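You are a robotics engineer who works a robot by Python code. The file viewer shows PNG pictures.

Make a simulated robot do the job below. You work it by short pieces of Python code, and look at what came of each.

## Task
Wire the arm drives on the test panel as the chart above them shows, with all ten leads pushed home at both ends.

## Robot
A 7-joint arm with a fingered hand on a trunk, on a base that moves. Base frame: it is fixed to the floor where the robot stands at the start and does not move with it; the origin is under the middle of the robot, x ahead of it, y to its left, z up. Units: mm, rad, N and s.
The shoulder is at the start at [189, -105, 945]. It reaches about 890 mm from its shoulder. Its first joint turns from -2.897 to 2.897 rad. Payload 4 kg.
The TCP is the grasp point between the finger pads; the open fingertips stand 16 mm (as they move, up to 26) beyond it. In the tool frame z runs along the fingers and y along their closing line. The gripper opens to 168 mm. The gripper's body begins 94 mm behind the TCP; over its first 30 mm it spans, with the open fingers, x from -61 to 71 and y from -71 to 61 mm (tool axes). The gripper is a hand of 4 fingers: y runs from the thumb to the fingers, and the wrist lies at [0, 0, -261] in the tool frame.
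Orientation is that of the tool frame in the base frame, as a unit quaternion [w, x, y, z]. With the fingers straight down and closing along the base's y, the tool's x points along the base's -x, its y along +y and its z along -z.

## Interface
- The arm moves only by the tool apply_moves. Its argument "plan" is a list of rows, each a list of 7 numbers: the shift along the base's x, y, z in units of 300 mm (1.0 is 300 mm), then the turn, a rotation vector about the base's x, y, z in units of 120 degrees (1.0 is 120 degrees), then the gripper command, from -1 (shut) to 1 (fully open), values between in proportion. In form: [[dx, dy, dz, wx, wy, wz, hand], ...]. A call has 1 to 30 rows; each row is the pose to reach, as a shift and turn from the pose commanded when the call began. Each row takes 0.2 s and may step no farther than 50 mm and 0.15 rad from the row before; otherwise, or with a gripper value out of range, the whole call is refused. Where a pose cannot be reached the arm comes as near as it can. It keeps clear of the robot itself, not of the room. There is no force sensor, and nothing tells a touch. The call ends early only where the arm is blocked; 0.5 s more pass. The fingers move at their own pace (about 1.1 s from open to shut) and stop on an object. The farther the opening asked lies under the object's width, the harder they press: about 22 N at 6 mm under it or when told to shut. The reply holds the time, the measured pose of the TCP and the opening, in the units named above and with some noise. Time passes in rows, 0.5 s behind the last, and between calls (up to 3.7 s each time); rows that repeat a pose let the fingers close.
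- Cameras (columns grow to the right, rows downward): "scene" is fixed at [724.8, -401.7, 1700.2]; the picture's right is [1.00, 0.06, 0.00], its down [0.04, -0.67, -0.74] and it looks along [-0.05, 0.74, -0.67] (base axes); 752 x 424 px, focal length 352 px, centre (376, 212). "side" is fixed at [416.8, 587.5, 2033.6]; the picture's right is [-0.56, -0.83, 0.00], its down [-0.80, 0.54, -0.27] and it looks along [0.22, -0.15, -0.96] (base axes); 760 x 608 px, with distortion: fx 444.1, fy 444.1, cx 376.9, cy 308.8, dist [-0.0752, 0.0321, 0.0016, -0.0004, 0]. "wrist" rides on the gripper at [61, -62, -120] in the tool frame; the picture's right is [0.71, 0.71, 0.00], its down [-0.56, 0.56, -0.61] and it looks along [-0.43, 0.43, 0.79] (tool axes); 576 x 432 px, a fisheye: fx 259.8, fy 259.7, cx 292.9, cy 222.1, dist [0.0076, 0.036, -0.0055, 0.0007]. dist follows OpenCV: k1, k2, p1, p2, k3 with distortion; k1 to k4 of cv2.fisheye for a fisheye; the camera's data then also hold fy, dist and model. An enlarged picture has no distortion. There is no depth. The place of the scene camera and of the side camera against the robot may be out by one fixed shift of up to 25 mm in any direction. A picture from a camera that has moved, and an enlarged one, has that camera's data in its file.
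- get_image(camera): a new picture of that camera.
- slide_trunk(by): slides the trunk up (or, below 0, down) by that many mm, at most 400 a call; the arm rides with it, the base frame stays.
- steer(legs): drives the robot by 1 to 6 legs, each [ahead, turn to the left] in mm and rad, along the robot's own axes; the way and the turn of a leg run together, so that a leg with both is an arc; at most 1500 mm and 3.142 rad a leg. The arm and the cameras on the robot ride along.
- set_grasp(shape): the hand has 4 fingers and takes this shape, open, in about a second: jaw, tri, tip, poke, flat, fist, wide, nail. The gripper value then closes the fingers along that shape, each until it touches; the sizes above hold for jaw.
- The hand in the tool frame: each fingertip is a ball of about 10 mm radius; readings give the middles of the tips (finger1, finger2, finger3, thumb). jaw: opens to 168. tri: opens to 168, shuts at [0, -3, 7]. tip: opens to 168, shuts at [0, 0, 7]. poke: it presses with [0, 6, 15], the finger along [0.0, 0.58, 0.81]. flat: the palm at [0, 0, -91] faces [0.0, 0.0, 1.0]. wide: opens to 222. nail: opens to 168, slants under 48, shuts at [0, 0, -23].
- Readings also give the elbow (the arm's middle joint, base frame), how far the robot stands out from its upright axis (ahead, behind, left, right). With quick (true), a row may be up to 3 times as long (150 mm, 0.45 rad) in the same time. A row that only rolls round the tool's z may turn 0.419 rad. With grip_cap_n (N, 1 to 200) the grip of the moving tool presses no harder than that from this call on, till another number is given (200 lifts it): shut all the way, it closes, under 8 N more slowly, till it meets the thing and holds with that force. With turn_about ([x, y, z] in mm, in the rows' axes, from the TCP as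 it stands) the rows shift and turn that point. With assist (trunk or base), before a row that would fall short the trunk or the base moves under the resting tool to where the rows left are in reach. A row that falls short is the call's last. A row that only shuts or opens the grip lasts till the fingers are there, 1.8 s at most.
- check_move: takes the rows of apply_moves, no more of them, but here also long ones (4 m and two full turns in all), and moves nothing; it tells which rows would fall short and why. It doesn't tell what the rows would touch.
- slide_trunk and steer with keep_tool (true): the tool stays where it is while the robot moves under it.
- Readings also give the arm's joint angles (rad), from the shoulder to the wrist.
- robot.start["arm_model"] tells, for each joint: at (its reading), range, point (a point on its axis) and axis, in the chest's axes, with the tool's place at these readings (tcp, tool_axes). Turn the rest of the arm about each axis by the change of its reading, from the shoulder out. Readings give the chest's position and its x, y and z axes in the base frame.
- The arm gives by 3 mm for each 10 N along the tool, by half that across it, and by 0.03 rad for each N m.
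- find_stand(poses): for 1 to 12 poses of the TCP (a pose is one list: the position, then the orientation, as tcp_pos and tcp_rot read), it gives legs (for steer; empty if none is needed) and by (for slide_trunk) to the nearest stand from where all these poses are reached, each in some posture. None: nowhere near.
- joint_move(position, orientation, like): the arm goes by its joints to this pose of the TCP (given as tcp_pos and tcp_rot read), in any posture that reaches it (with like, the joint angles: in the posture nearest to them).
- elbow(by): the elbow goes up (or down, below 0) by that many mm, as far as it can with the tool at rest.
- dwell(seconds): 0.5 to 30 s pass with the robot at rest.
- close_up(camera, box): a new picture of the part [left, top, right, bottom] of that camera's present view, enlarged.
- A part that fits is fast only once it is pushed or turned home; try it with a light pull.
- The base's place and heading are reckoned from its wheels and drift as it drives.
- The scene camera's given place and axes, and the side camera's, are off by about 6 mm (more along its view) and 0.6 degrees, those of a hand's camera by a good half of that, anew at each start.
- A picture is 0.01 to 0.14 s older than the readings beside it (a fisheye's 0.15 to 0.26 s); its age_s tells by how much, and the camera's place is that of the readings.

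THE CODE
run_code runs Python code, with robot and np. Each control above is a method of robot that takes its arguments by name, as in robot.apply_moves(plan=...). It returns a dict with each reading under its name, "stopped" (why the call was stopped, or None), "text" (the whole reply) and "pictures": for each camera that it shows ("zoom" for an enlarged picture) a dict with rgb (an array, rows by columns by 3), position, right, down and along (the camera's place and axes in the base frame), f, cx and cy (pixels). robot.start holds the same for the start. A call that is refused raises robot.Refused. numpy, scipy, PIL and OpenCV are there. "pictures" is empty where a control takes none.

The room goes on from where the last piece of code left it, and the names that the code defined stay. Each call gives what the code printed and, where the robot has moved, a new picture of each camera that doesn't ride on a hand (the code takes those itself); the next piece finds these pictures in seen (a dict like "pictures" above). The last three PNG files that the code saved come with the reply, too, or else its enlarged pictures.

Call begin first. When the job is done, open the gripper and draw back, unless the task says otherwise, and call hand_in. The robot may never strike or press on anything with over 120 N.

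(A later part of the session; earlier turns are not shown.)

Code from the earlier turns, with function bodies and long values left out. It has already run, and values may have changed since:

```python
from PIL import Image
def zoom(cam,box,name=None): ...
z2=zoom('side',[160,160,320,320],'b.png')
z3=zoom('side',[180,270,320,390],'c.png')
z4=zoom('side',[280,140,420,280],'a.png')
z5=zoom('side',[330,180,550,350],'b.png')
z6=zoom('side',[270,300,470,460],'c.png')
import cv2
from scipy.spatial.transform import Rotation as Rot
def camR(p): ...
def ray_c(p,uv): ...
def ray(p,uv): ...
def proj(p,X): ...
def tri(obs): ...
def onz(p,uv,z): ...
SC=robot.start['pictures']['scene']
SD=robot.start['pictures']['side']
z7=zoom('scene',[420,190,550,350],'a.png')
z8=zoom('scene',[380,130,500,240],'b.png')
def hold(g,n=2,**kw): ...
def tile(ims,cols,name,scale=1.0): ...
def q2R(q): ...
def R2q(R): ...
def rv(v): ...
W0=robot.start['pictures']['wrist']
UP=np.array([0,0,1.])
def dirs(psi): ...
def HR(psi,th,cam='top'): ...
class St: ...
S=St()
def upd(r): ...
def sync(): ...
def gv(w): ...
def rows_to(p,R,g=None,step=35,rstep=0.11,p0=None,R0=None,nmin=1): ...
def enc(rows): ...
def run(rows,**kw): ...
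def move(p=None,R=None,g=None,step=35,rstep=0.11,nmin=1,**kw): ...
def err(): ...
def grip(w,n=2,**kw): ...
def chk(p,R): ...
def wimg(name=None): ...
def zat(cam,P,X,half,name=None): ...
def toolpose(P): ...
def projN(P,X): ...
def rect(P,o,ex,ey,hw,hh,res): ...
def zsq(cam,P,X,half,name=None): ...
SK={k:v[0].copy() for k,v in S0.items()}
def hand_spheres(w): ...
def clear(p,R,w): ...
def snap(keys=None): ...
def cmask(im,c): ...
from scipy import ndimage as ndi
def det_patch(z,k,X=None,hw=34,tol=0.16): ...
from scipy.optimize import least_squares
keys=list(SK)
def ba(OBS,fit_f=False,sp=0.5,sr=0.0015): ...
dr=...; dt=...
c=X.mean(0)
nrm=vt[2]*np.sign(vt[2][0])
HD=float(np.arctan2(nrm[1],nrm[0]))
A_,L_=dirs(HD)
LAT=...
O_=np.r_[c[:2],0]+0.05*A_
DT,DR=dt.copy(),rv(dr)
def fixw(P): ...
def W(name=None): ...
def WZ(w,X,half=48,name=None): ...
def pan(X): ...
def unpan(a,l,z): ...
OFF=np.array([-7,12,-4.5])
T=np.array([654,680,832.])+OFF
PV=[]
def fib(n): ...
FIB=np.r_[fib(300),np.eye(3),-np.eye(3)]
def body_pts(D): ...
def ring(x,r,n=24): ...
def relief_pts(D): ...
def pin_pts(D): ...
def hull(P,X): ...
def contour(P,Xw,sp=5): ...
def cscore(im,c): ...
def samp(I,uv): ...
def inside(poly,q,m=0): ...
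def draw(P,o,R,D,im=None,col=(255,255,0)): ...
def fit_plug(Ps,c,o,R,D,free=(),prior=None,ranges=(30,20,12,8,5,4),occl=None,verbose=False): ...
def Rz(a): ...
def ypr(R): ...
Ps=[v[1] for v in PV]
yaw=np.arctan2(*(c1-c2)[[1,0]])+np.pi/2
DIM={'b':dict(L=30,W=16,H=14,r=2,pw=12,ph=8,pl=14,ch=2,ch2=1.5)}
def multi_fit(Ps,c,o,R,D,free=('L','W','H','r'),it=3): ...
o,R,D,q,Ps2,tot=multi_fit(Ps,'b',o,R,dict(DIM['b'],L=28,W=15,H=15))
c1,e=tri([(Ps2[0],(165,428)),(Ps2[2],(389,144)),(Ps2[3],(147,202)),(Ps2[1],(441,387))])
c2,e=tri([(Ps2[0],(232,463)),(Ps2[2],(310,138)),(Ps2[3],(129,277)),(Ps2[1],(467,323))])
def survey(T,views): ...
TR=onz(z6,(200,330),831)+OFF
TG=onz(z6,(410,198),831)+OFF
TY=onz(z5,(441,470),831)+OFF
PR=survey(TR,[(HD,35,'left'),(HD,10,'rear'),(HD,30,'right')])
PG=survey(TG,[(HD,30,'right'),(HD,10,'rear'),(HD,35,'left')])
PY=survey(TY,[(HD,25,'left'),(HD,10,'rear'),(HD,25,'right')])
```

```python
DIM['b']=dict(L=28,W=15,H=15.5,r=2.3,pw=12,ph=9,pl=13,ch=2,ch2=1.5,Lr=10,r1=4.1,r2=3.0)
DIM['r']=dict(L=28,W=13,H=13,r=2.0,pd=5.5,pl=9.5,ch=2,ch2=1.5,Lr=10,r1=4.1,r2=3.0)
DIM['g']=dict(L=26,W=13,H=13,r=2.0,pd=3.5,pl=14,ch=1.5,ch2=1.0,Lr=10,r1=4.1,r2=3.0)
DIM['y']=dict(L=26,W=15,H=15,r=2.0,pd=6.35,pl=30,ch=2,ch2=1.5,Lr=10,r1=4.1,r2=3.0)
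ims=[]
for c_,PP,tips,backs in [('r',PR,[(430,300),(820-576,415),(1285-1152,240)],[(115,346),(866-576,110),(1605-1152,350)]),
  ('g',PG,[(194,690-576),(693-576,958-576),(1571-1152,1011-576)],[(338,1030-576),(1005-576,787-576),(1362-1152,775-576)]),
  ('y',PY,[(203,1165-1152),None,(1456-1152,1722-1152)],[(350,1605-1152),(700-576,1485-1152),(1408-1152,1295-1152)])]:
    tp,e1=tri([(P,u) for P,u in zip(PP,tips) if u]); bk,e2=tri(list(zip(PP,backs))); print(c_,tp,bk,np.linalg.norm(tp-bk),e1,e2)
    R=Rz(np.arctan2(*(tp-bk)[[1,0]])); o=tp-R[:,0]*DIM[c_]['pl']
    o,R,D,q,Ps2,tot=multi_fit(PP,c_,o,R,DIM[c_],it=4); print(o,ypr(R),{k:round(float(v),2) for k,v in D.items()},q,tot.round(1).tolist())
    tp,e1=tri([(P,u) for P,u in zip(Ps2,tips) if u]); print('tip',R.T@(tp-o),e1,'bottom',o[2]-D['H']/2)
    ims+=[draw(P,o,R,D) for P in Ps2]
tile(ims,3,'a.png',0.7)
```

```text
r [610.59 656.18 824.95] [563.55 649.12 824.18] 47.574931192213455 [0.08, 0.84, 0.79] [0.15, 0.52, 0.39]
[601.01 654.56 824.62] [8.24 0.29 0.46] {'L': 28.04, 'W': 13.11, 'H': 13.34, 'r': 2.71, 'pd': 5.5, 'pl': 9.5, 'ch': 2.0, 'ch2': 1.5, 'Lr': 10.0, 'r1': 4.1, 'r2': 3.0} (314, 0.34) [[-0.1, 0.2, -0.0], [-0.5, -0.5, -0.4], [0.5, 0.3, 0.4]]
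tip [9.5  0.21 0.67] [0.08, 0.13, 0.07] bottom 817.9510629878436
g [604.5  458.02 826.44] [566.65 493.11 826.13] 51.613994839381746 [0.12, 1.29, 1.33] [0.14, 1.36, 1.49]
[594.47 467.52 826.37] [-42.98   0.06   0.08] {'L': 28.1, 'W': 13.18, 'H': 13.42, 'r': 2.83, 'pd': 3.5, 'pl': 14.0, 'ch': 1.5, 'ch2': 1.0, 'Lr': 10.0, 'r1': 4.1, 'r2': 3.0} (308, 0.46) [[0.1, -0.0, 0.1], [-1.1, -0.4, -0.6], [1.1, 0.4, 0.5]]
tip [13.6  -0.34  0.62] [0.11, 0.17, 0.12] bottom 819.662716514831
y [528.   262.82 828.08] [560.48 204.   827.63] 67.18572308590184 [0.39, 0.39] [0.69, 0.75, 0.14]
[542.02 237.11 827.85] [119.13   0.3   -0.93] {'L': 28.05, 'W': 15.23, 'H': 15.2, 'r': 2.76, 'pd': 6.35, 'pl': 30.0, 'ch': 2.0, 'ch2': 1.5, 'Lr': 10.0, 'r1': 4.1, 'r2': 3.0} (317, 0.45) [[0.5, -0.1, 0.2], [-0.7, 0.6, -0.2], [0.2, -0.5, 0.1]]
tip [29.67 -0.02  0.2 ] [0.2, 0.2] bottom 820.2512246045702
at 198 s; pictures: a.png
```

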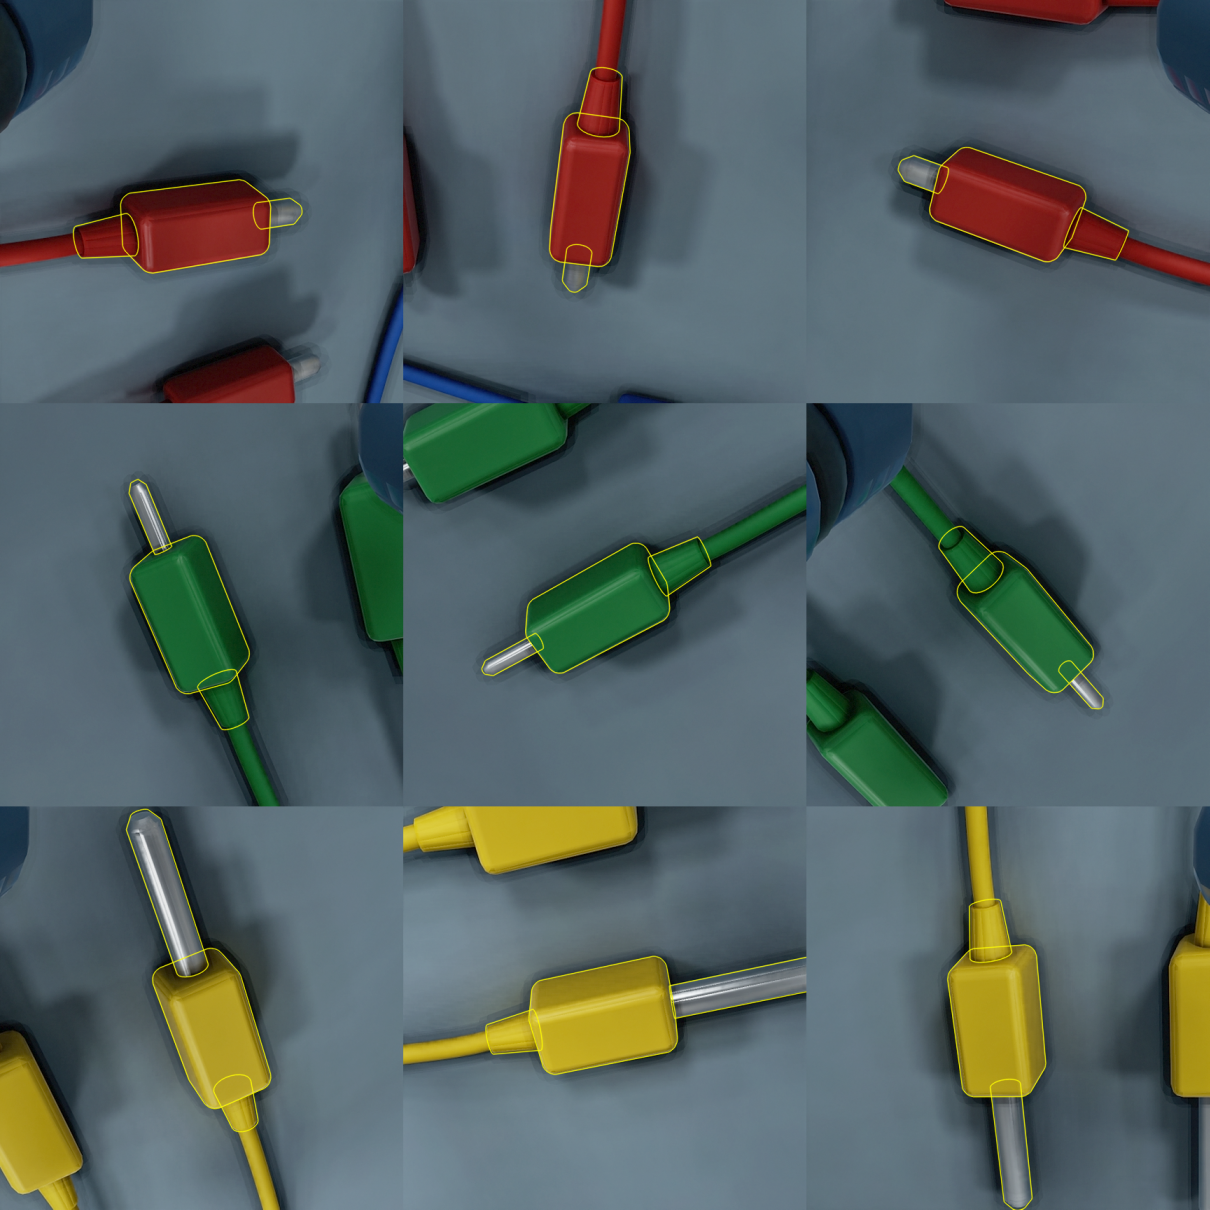

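```python
DIM['b'].update(L=28,W=15,H=15.1,r=2.4);DIM['r'].update(L=28,W=13.1,H=13.1,r=2.6);DIM['g'].update(L=28,W=13.1,H=13.1,r=2.6);DIM['y'].update(L=28,W=15.1,H=15.1,r=2.6)
ZT=819.
pick_side={'stop':(z3,(268,483)),'mc_stop':(z3,(394,346)),'mc_bus':(z3,(471,262)),'b_in':(z2,(564,534)),'b_24':(z2,(600,495)),'b_enc':(z2,(637,455)),'b_out':(z2,(672,416)),'s_in':(z4,(309,484)),'s_24':(z4,(348,441)),'s_enc':(z4,(388,399)),'s_out':(z4,(427,357)),'e_in':(z4,(492,287)),'e_24':(z4,(530,246)),'e_enc':(z4,(567,206)),'e_out':(z4,(603,167)),'bm':(z2,(516,500)),'A':(z4,(226,478)),'B':(z4,(276,425)),'C':(z4,(325,372)),'em':(z4,(463,227)),'sm':(z4,(595,87))}
pick_scene={'stop':(z8,(247,138)),'mc_stop':(z8,(273,189)),'mc_bus':(z8,(291,223)),'b_in':(z8,(317,277)),'b_24':(z8,(330,304)),'b_enc':(z8,(345,332)),'b_out':(z8,(360,361)),'s_in':(z7,(265,127)),'s_24':(z7,(277,150)),'s_enc':(z7,(289,175)),'s_out':(z7,(302,202)),'e_in':(z7,(327,251)),'e_24':(z7,(342,281)),'e_enc':(z7,(358,313)),'e_out':(z7,(375,348)),'bm':(z8,(322,164)),'A':(z8,(379,267)),'B':(z8,(399,302)),'C':(z8,(420,339)),'em':(z7,(335,158)),'sm':(z7,(391,260))}
pc=lambda o,yaw:np.array(o)-14*dirs(np.deg2rad(yaw))[0]
PB=pc([647.95,705.0,825],90.7);PRd=pc([601,654.6,825],8.2);PGn=pc([594.5,467.5,826.4],-43);PYl=pc([542,237.1,827.8],119.1)
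cs=[(z,uv,SK[k]) for k,(z,uv) in pick_side.items()]+[(z6,(112,290),PB),(z6,(201,331),PRd),(z6,(410,198),PGn),(z5,(442,470),PYl)]*2
cc=[(z,uv,SK[k]) for k,(z,uv) in pick_scene.items()]+[(z8,(123,238),PB),(z8,(59,262),PRd),(z8,(36,385),PGn),(SC,(331,288),PYl)]*2
FIX={}
def fixc(P,name,x=None):
    x=FIX[name] if x is None else x; Q=dict(P); M=rv(x[3:])@camR(P); Q['position']=np.array(P['position'])+x[:3]; Q['right'],Q['down'],Q['along']=M; return Q
for name,C_ in[('side',cs),('scene',cc)]:
    def res(x): return np.concatenate([(proj(fixc(z,name,x),X)-uv)*1200/z['f'] for z,uv,X in C_]+[x[:3]/25,x[3:]/0.02])
    s=least_squares(res,np.zeros(6),loss='soft_l1',x_scale=[1,1,1,.001,.001,.001]); FIX[name]=s.x; print(name,s.x[:3],np.rad2deg(s.x[3:]),s.fun[:-6].std(),s.fun[-14:-6])
def F(cam): return fixc(robot.get_image(camera=cam)['pictures'][cam],cam)
def FZ(cam,X,half,name=None):
    P=fixc(SD if cam=='side' else SC,cam); return fixc(zsq(cam,P,X,half,name),cam)
def topview(name='a.png',l0=-560,l1=560,a0=-500,a1=30,res=0.7,z=None,grid=True,cam='side',half=62):
    z=ZT+7 if z is None else z
    o=unpan((a0+a1)/2,(l0+l1)/2,z); hw=(l1-l0)/2; hh=(a1-a0)/2
    im=rect(F(cam),o,-L_,-A_,hw,hh,res); best=np.full(im.shape[:2],1e9)
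    xs=(np.arange(im.shape[1])+.5)*res-hw; ys=(np.arange(im.shape[0])+.5)*res-hh
    nl=int(np.ceil((l1-l0)/230)); na=int(np.ceil((a1-a0)/230))
    for i in range(nl):
        for j in range(na):
            cx=-hw+(i+.5)*2*hw/nl; cy=-hh+(j+.5)*2*hh/na
            P=FZ(cam,o-cx*L_-cy*A_,half); t=rect(P,o,-L_,-A_,hw,hh,res)
            d=np.maximum(np.abs(xs-cx)[None,:],np.abs(ys-cy)[:,None]); d=np.where(ndi.minimum_filter(t.max(2),3)>0,d,1e9)
            m=d<best; im[m]=t[m]; best=np.minimum(best,d)
    raw=im.copy(); im=(np.clip((im/255.)**0.75,0,1)*255).astype(np.uint8)
    if grid:
        for l in range(int(np.ceil(l0/50))*50,int(l1)+1,50):
            for a in range(int(np.ceil(a0/50))*50,int(a1)+1,50):
                cv2.drawMarker(im,(int((l1-l)/res),int((a1-a)/res)),(255,255,255),cv2.MARKER_CROSS,7 if (l%100==0 and a%100==0) else 3,1)
            cv2.putText(im,str(l),(int((l1-l)/res)-14,im.shape[0]-5),0,0.42,(255,255,255),1,cv2.LINE_AA)
        for a in range(int(np.ceil(a0/50))*50,int(a1)+1,50): cv2.putText(im,str(a),(2,int((a1-a)/res)+4),0,0.42,(255,255,255),1,cv2.LINE_AA)
    if name: Image.fromarray(im).save(name)
    S.top=(raw,l1,a1,res,z); return im
PARK=(unpan(-420,-430,1050),HR(HD-0.6,10,'rear'))
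move(S.cp+UP*100); print(chk(*PARK)); move(*PARK,g=gv(40)); print(S.q)
topview('a.png');
```

```text
side [ 2.95 13.54 -4.83] [ 0.3  -0.37  0.19] 0.4898431709642798 [ 0.39  0.12  1.55  0.21 -0.37  0.26 -0.34  1.15]
scene [-4.14 13.18 -2.23] [ 0.11 -0.01  0.03] 0.8650657852285222 [-0.19  1.8   0.65 -0.31  1.17 -0.92 -0.76  2.35]
every row is in reach
fingertips at the last pose, as now bent (base frame): [[575.0, -36.0, 1036.0], [673.0, -68.0, 1054.0], [640.0, -167.0, 1054.0], [542.0, -135.0, 1035.0]]
[ 1.51 -0.73  0.39  1.39 -0.1   1.2  -0.9 ]
at 204 s; pictures: scene, side, a.png
```

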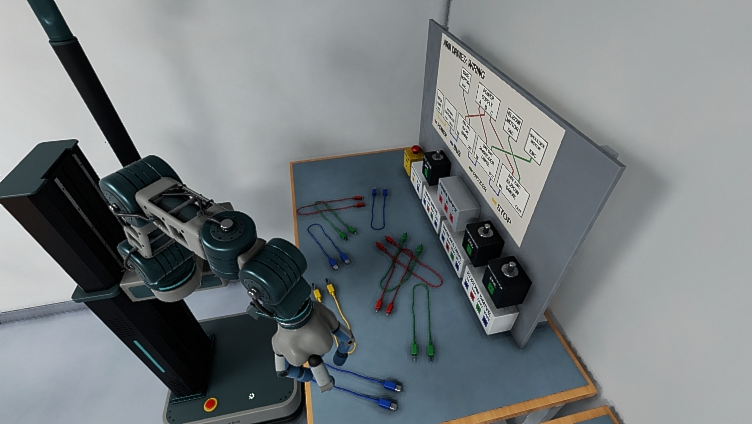

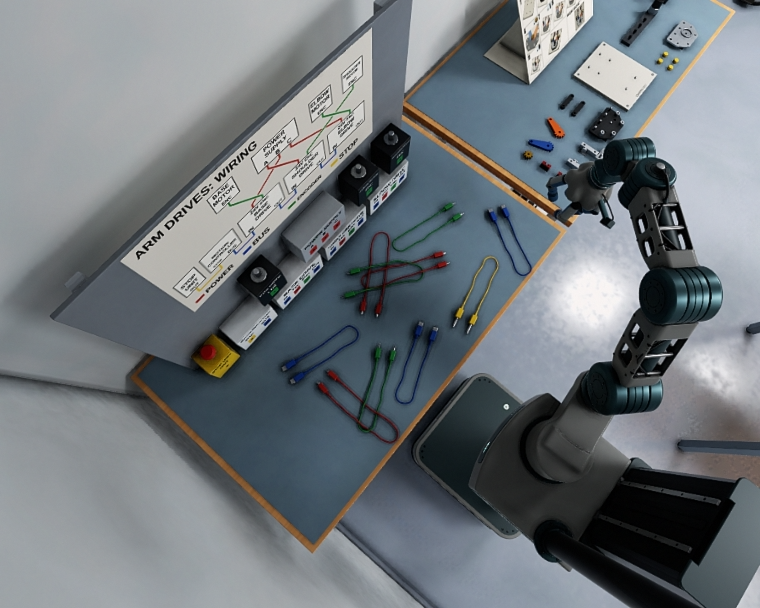

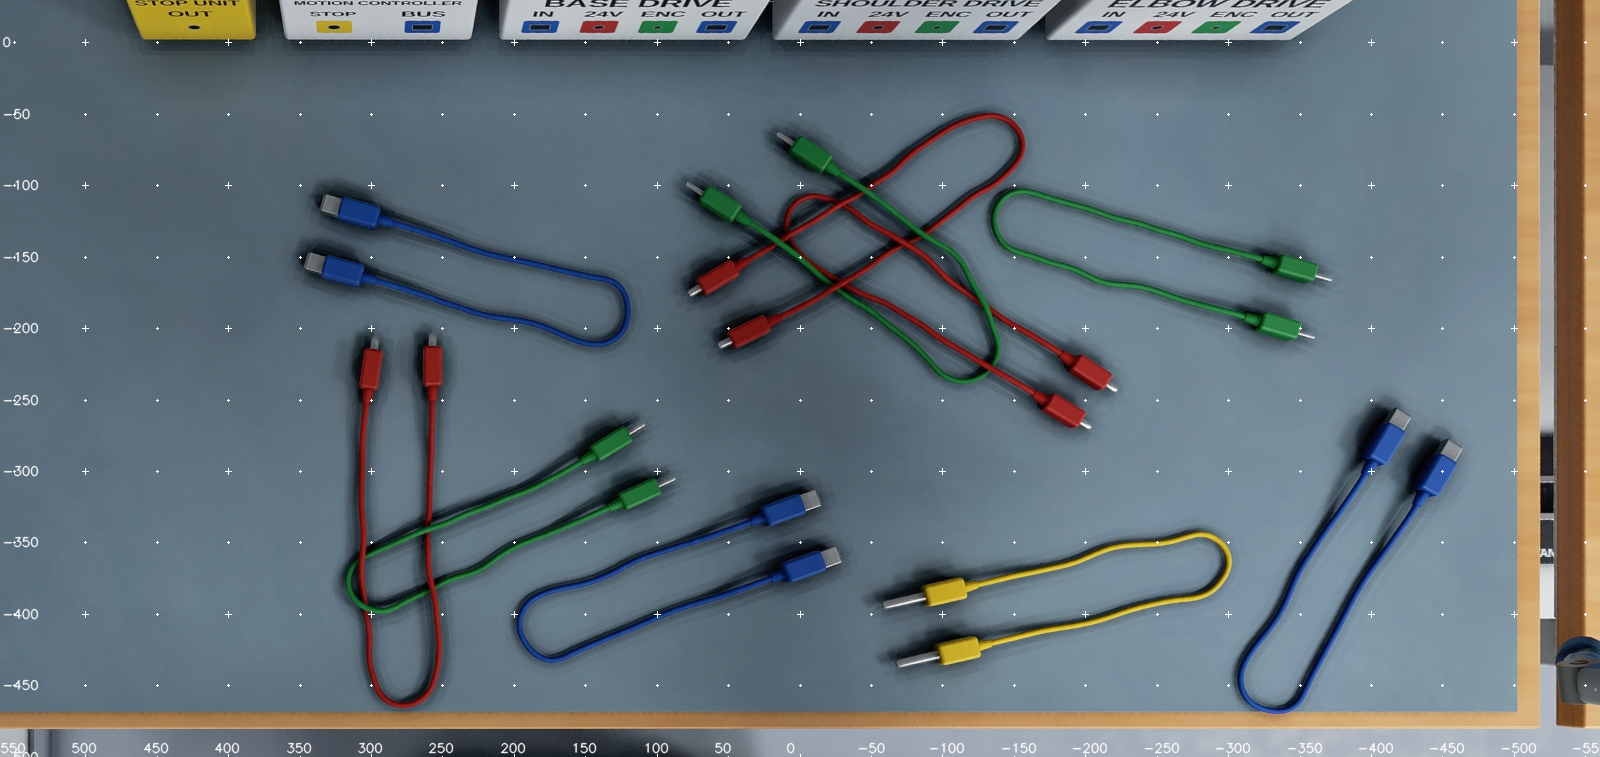

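```python
WTf=fixw(dict(W0)); pT,RT=WTf['tool']; CPT=RT.T@(WTf['position']-pT); CRT=camR(WTf)@RT; print(CPT)
WT=dict(W0); WT.update(position=CPT,right=CRT[0],down=CRT[1],along=CRT[2])
for off in (11,12.5):
  for nm,uv in [('tri22',(398,176)),('open',(454,152)),('spread',(483,147)),('shut',((765-461)/0.8,(845-691)/0.8))]:
    o,d=ray(WT,uv); print(nm,o+d*(-off-o[1])/d[1])
  for nm,uv in [('tri22',(213,175)),('open',(157,152)),('nail',(740-576,155))]:
    o,d=ray(WT,uv); print(nm,o+d*(off-o[0])/d[0])
def tips_world(r=None):
    r=S.r if r is None else r
    return np.array(r['tcp_pos'])+np.array(r['fingertips'])@q2R(r['tcp_rot']).T
def grasp_pose(o,yaw,c,th=50,cam='left',s=21,h=10.5,lat=None,zt=None):
    a,l=dirs(yaw); R=HR(yaw,th,cam); lat=DIM[c]['W']/2+10 if lat is None else lat
    t=np.deg2rad(th); e=np.cos(t)*a+np.sin(t)*UP
    pin=np.r_[(o-s*a)[:2],(ZT if zt is None else zt)+h]
    return pin+lat*e-6.6*R[:,2],R
def wlat(lat): return 2*(lat*2**.5-9.6)
def plug0(c,a,l,deg):
    yaw=HD+np.deg2rad(deg); return unpan(a,l,ZT+DIM[c]['H']/2)+14*dirs(yaw)[0],yaw
def table_prior(c,w=3):
    return lambda oo,RR: np.r_[(oo[2]-ZT-DIM[c]['H']/2)*w,RR[2,0]*200,RR[2,1]*200]
o,yaw=plug0('b',-160,320,77)
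p,R=grasp_pose(o,yaw,'b'); print(chk(p+UP*100,R))
move(unpan(-300,0,1000),HR(HD+0.5,30,'left'),g=gv(70))
move(p+UP*100,R); move(p+UP*45,R); upd(robot.dwell(seconds=0.7)); print(S.q,err(),clear(S.cp,S.cR,70))
w=W('a.png'); z=WZ(w,o-10*dirs(yaw)[0])
o1,R1,_,q=fit_plug([z],'b',o,Rz(yaw),DIM['b'],prior=table_prior('b',1)); print(o1,o1-o,ypr(R1),np.rad2deg(yaw),q)
Image.fromarray(draw(z,o1,R1,DIM['b'])).save('b.png')
```

```text
[  58.04  -64.06 -120.22]
tri22 [ 55.89 -11.   -44.33]
open [ 75.42 -11.   -52.49]
spread [ 82.64 -11.   -59.02]
shut [ 47.41 -11.   -45.76]
tri22 [ 11.   -55.56 -43.87]
open [ 11.   -74.57 -53.05]
nail [ 11.   -72.35 -52.05]
tri22 [ 55.95 -12.5  -46.47]
open [ 74.93 -12.5  -54.4 ]
spread [ 81.94 -12.5  -60.75]
shut [ 47.71 -12.5  -47.87]
tri22 [ 12.5  -55.83 -46.3 ]
open [ 12.5  -74.24 -55.19]
nail [ 12.5  -72.08 -54.23]
every row is in reach
fingertips at the last pose, as now bent (base frame): [[626.0, 708.0, 959.0], [667.0, 710.0, 959.0], [669.0, 684.0, 927.0], [628.0, 682.0, 927.0]]
[ 0.64 -0.93  0.99  1.33 -0.77  0.23  0.12] (array([1.99, 1.75, 0.65]), array([-0.09,  0.09,  0.04])) (np.float64(34.273277791820874), np.float64(106.42315137134786))
[648.09 706.54 826.39] [ 1.29  1.61 -0.16] [90.99 -0.    0.01] 93.13779817301602 (52, 0.17)
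at 211 s; pictures: scene, side, a.png, b.png
```

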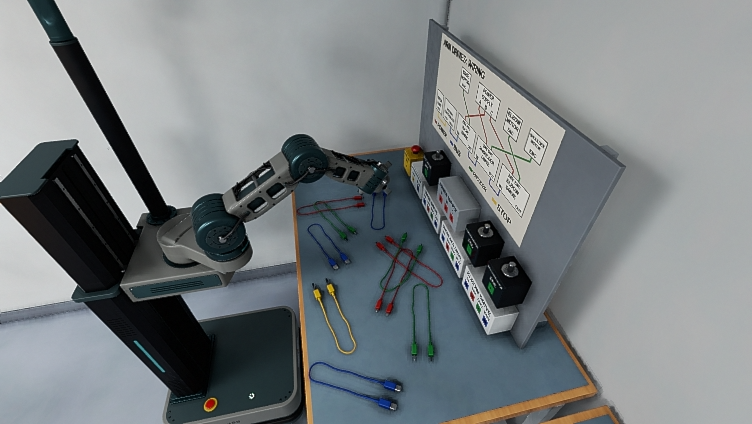

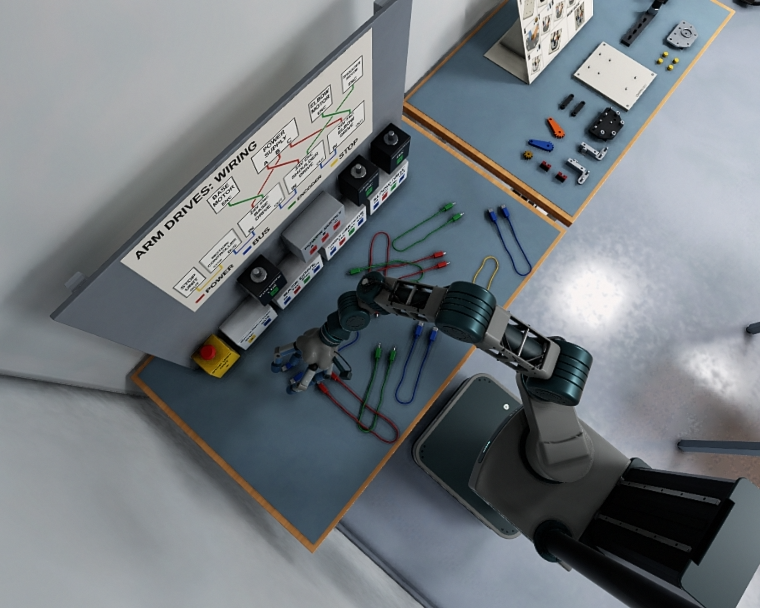

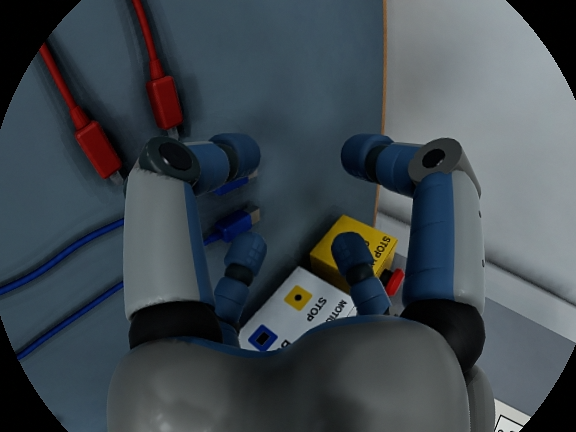

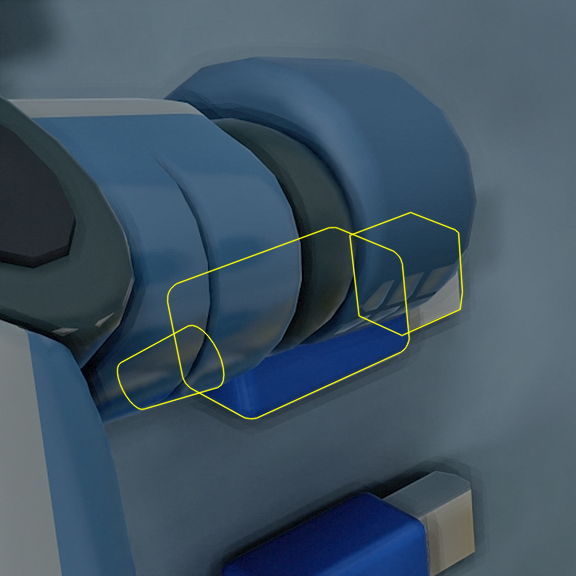

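```python
def fingers_model(r=None):
    r=S.r if r is None else r; F_=np.array(r['fingertips']); caps=[]
    for f,d in zip(F_,[(1,0),(0,1),(-1,0),(0,-1)]):
        rr=f[0]*d[0]+f[1]*d[1]; kr=np.interp(rr,[9,20.5,93,124],[47.7,55.9,74.5,82]); kz=np.interp(rr,[9,20.5,93,124],[-47.8,-46.4,-55,-60.7])
        t=np.array([rr*d[0],rr*d[1],f[2]]); k=np.array([kr*d[0],kr*d[1],kz]); m=np.array([45*d[0],45*d[1],-105])
        caps+=[(t,k,11.0),(k,m,14.0)]
    return caps
def make_occl(r=None,margin=1.0):
    caps=fingers_model(r)
    def occl(P,q,X):
        p,R=P['tool']; c=P['position']; out=np.zeros(len(q),bool); v=X-c; dist=np.linalg.norm(v,axis=1); v=v/dist[:,None]
        for a,b,rad in caps:
            for t in np.linspace(0,1,14):
                s_=p+R@(a+(b-a)*t)-c; al=v@s_; d=np.linalg.norm(s_-al[:,None]*v,axis=1)
                out|=(d<rad+margin)&(al<dist+2)
        return out
    return occl
o=np.array([648.0,705.5,ZT+7.5]); yaw=np.deg2rad(91)
LO=17.5+3
p,R=grasp_pose(o,yaw,'b',lat=LO,h=13)
move(p+UP*30,R,g=gv(wlat(LO))); r=grip(wlat(LO),3); print(r['opening'],r['fingertips'],wlat(LO))
move(p,R,step=8); r=upd(robot.dwell(seconds=0.7)); print(err(),tips_world())
w=W('a.png'); z=WZ(w,o-10*dirs(yaw)[0])
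o1,R1,_,q=fit_plug([z],'b',o,Rz(yaw),DIM['b'],prior=table_prior('b',0.3),occl=make_occl()); print(o1,o1-o,ypr(R1),q)
print((tips_world()-o1)@R1)
Image.fromarray(draw(z,o1,R1,DIM['b'])).save('b.png')
tile([FZ('side',o,40)['rgb'],FZ('scene',o,40)['rgb']],2,'c.png')
```

```text
38.3 [[28.5, 0.6, 5.3], [0.4, 27.9, 6.8], [-27.9, 1.0, 5.9], [0.4, -29.6, 6.9]] 38.78275605729691
(array([-0.92,  0.88,  0.45]), array([-0.03,  0.14,  0.27])) [[626.71 711.21 863.97]
 [667.85 712.2  863.81]
 [668.49 686.07 832.21]
 [626.22 685.03 832.2 ]]
[647.53 706.54 825.6 ] [-0.47  1.04 -0.9 ] [92.29 -0.03  0.03] (66, 0.53)
[[  5.49  20.64  38.36]
 [  4.83 -20.51  38.22]
 [-21.3  -20.13   6.61]
 [-20.64  22.15   6.58]]
at 214 s; pictures: scene, side, a.png, b.png, c.png
```

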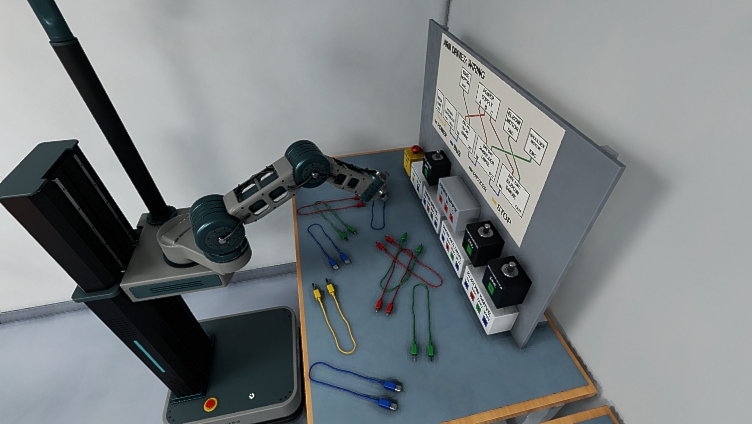

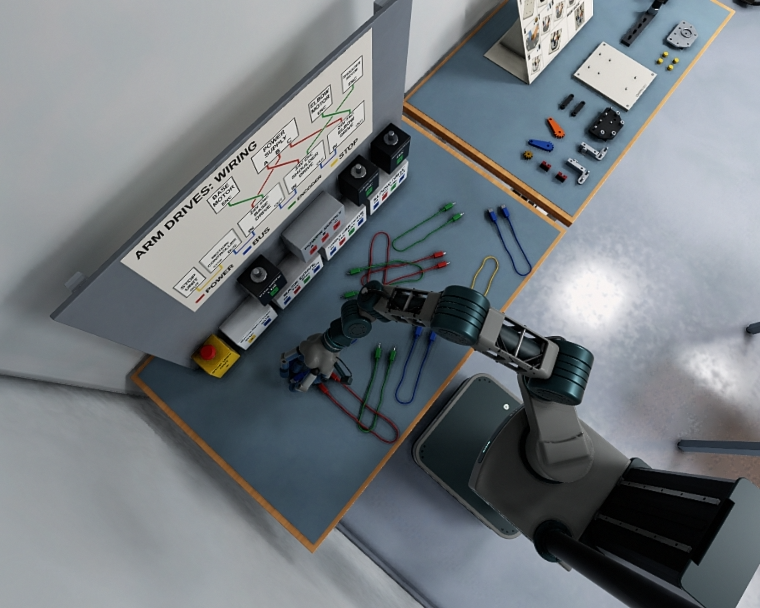

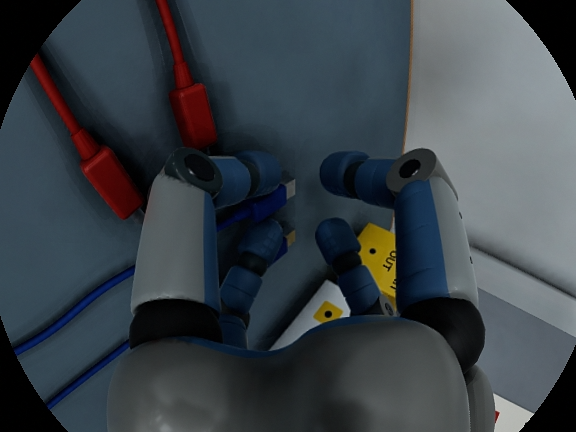

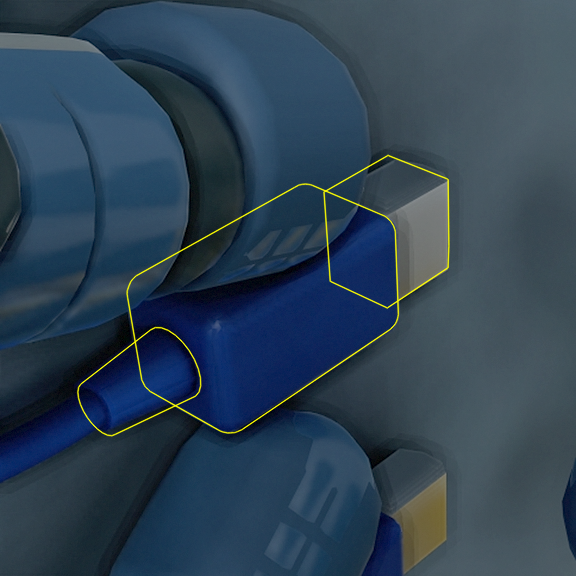

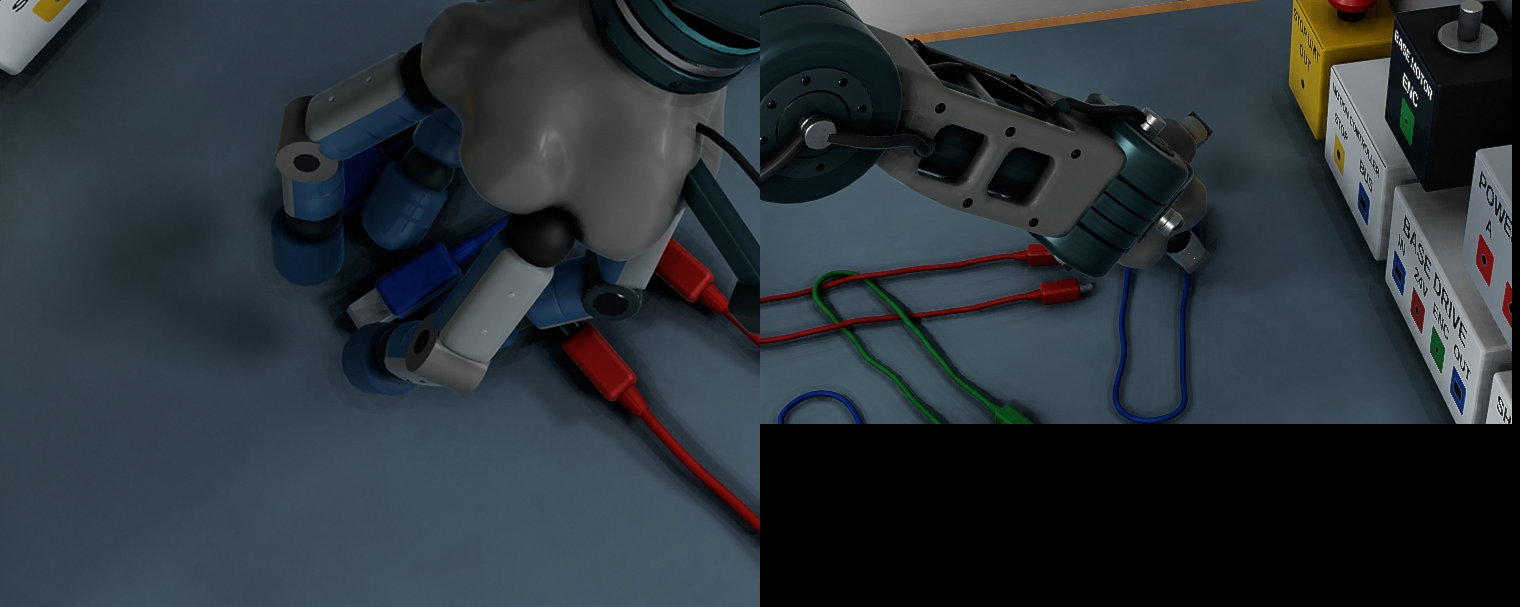

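```python
LO=18.3
p,R=grasp_pose(o,yaw,'b',lat=LO,h=13)
move(p,R,g=gv(wlat(LO)),nmin=3); r=S.r; print(r['opening'],r['fingertips'],wlat(LO))
for h in [12,11,10,9,8]:
    p,R=grasp_pose(o,yaw,'b',lat=LO,h=h); r=move(p,R,nmin=2); print(h,err(),r['fingertips'][2:],tips_world()[2:,2])
p,R=grasp_pose(o,yaw,'b',lat=LO,h=9); r=move(p,R,nmin=2)
r=grip(22,4); print(r['opening'],r['fingertips'],err()); r=upd(robot.dwell(seconds=1)); print(r['opening'],r['fingertips'],err())
w=W('a.png'); z=WZ(w,o-10*dirs(yaw)[0])
o1,R1,_,q=fit_plug([z],'b',o,Rz(yaw),DIM['b'],prior=table_prior('b',0.3),occl=make_occl()); print(o1,o1-o,ypr(R1),q)
print((tips_world()-o1)@R1)
Image.fromarray(draw(z,o1,R1,DIM['b'])).save('b.png')
```

```text
31.3 [[20.1, -0.2, 4.2], [0.3, 18.2, 4.2], [-20.6, 0.4, 5.6], [0.1, -23.2, 5.4]] 32.56021638285529
12 (array([0.95, 1.19, 1.34]), array([0.13, 0.26, 0.17])) [[-23.9, 0.1, 6.3], [0.0, -25.4, 7.7]] [833.57 831.96]
11 (array([0.95, 0.59, 0.04]), array([-0.03,  0.14,  0.27])) [[-26.3, -0.1, 7.4], [0.0, -25.4, 7.7]] [829.2  829.64]
10 (array([0.95, 0.59, 0.64]), array([-0.03,  0.14,  0.27])) [[-25.1, 0.1, 6.0], [0.0, -25.4, 7.7]] [830.46 829.24]
9 (array([ 0.95, -0.71,  1.94]), array([0.09, 0.16, 0.12])) [[-24.8, -0.4, 6.9], [0.0, -25.4, 7.7]] [830.06 829.53]
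8 (array([ 0.75, -0.81,  2.84]), array([0.15, 0.03, 0.06])) [[-24.8, -0.4, 6.9], [0.3, -25.0, 6.7]] [829.99 830.41]
25.6 [[14.2, 0.3, 2.6], [0.3, 13.5, 2.8], [-20.7, 0.0, 6.0], [0.5, -21.0, 6.1]] (array([-0.95,  0.19, -0.16]), array([-0.  ,  0.2 ,  0.14]))
25.4 [[13.0, 0.0, 2.8], [-0.2, 12.2, 3.5], [-20.7, 0.0, 6.0], [0.5, -21.0, 6.1]] (array([-0.85,  0.19, -0.16]), array([-0.  ,  0.2 ,  0.14]))
[647.65 701.91 828.91] [-0.35 -3.59  2.41] [92.54  0.03 -0.01] (56, 0.82)
[[ -2.2    9.69  22.46]
 [ -2.56  -8.27  21.41]
 [-15.65 -13.75   2.07]
 [-14.75  16.08   2.23]]
at 223 s; pictures: scene, side, a.png, b.png
```

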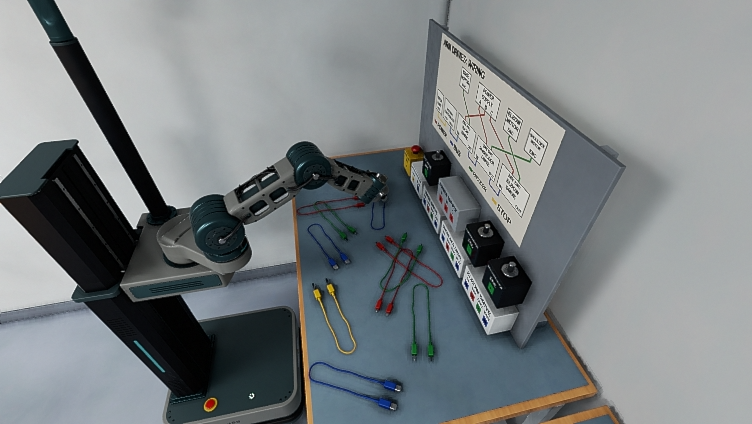

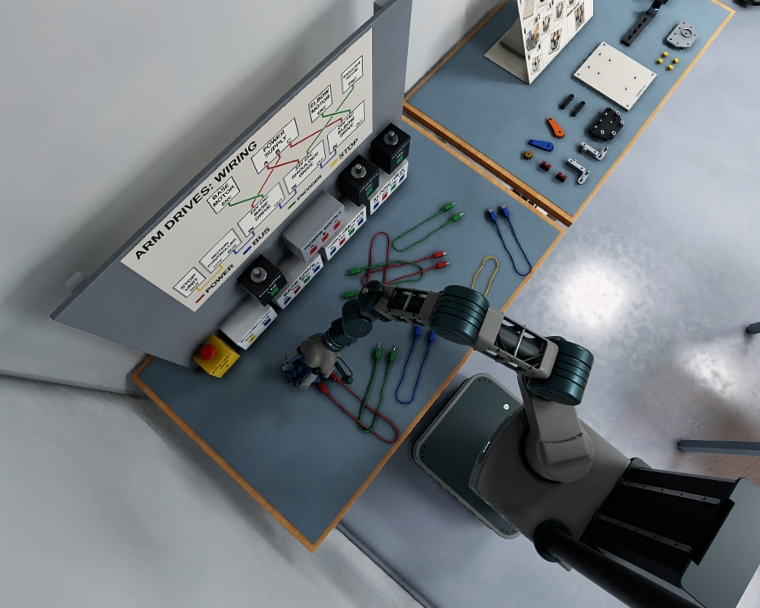

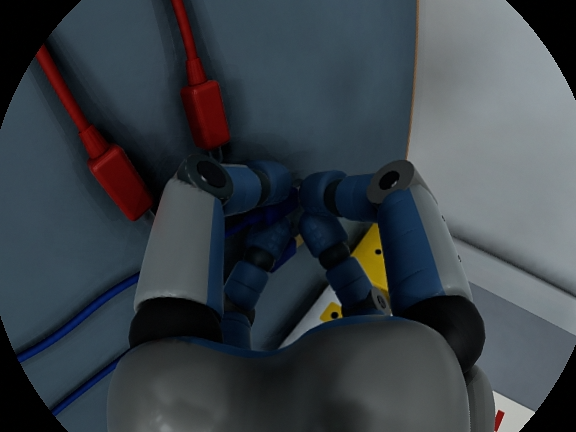

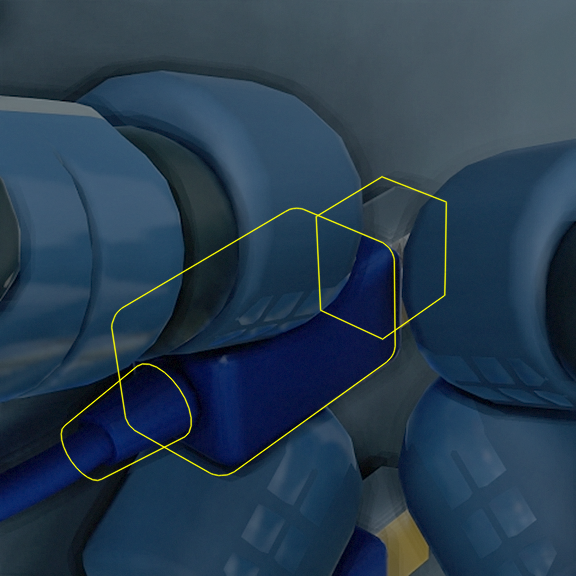

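```python
ZT=819.8
move(S.cp+UP*24,step=8); move(S.cp+UP*50,step=20); r=upd(robot.dwell(seconds=0.7)); print(r['opening'],r['fingertips'],err())
w=W(); z=WZ(w,S.p,48,'a.png')
tile([FZ('side',S.p,40)['rgb'],FZ('scene',S.p,40)['rgb']],2,'c.png')
```

```text
25.1 [[13.0, 0.0, 2.8], [-0.2, 12.2, 3.5], [-20.7, 0.0, 6.0], [0.5, -21.0, 6.1]] (array([ 0.55, -0.71,  1.74]), array([0.04, 0.3 , 0.18]))
at 225 s; pictures: scene, side, a.png, c.png
```

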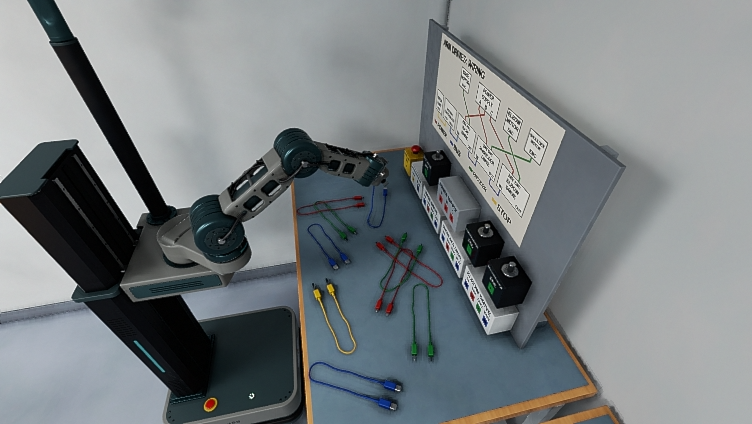

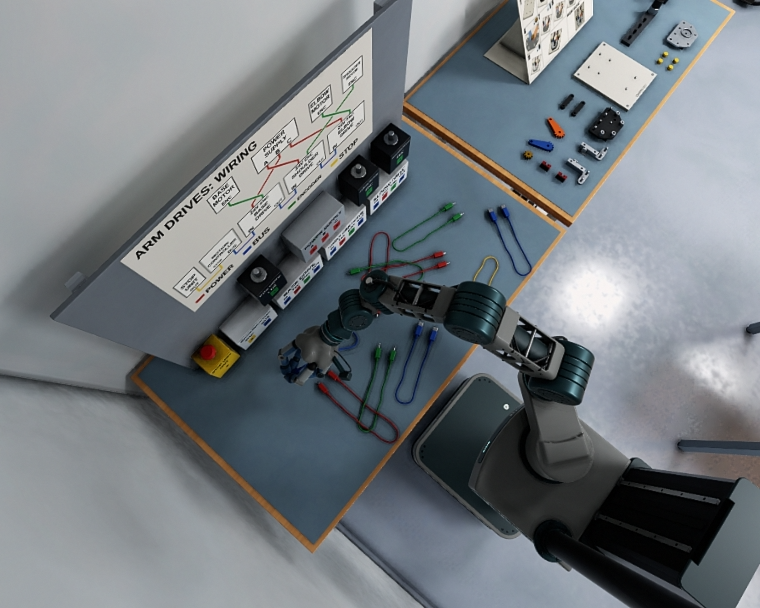

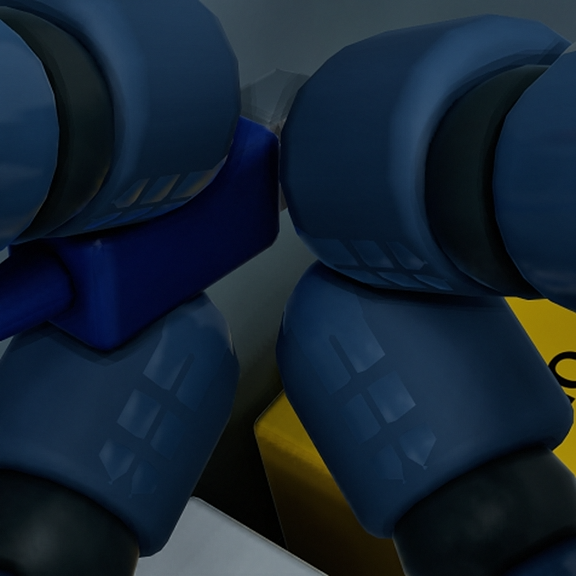

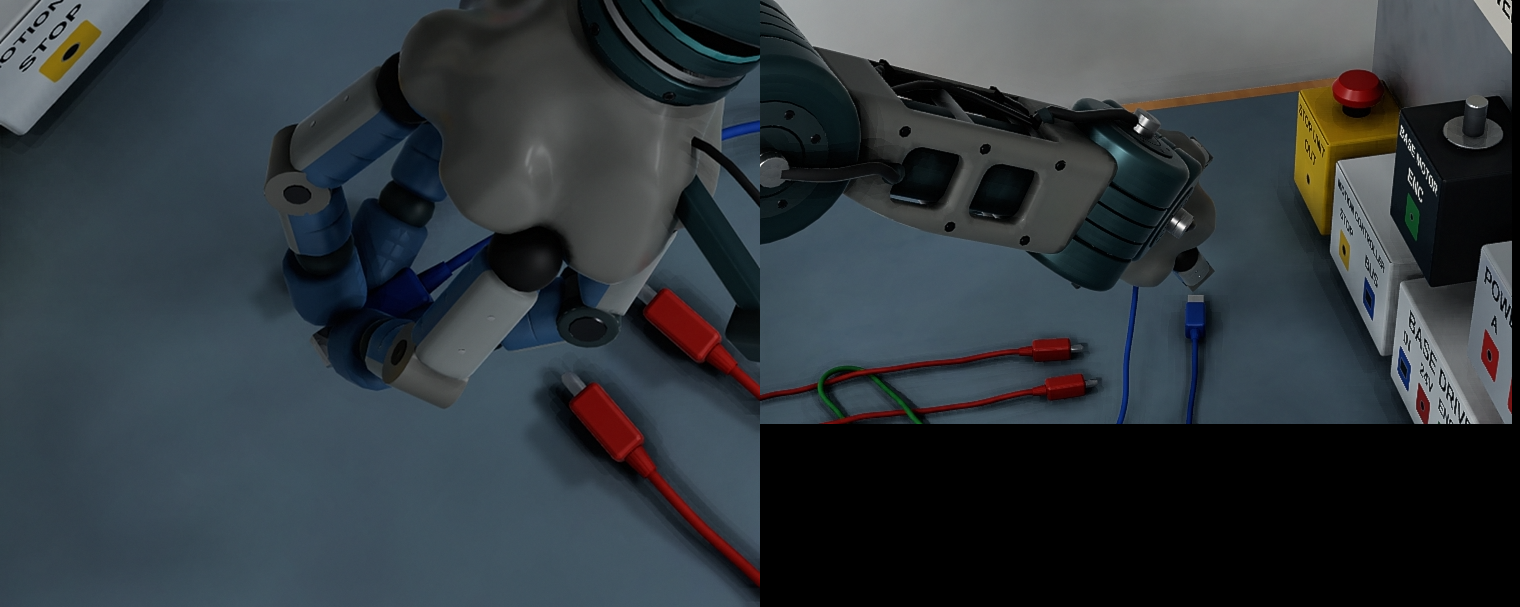

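```python
def cscore(im,c):
    f=cv2.GaussianBlur(im.astype(np.float32),(0,0),0.8)+3; r,g,b=f[...,0],f[...,1],f[...,2]
    if c=='r': s=np.log(r/np.maximum(g,b))-np.log(1.7)
    if c=='g': s=np.minimum(np.log(g/r)-np.log(1.6),np.log(g/b)-np.log(1.22))
    if c=='b': s=np.log(b/np.maximum(g,r))-np.log(2.35)
    if c=='y': s=np.log(np.minimum(r,g*1.2)/b)-np.log(1.8)
    return s
# nominal in-hand pose
Rg=HR(0,50,'left'); RH=Rg.T.copy()
mid=np.array(S.r['fingertips'])[2:].mean(0); oH=mid+RH@np.array([20,0,-3.5])
def hand_for(k,gap,oH,RH,c,dl=0,du=0):
    R=Rz(HD)@RH.T; o=SK[k]-A_*(gap+DIM[c]['pl'])+L_*dl+UP*du
    return o-R@oH,R
p,R=hand_for('b_in',50,oH,RH,'b'); print(chk(p+UP*30,R),clear(p,R,25))
move(p+UP*30-A_*20,R,step=20,rstep=0.08); move(p,R,step=15); r=upd(robot.dwell(seconds=0.7)); print(r['opening'],r['fingertips'],err())
w=W('b.png'); z=WZ(w,S.p+S.R@oH,48); o=S.p+S.R@oH; Rp=S.R@RH
zs=FZ('side',o,32); zc=FZ('scene',o,32)
tile([draw(z,o,Rp,DIM['b']),(cscore(z['rgb'],'b')>0)[...,None]*np.uint8([255,255,255]),draw(zs,o,Rp,DIM['b']),draw(zc,o,Rp,DIM['b'])],2,'a.png')
```

```text
every row is in reach
fingertips at the last pose, as now bent (base frame): [[769.0, 595.0, 914.0], [774.0, 578.0, 914.0], [763.0, 568.0, 894.0], [755.0, 597.0, 894.0]] (np.float64(31.96016885200038), np.float64(52.68246829137192))
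25.2 [[15.1, -0.4, 4.4], [0.1, 14.7, 4.0], [-20.7, 0.0, 6.0], [0.0, -21.2, 5.5]] (array([-0.67, -0.72,  0.15]), array([-0.1 ,  0.  ,  0.27]))
at 232 s; pictures: scene, side, b.png, a.png
```

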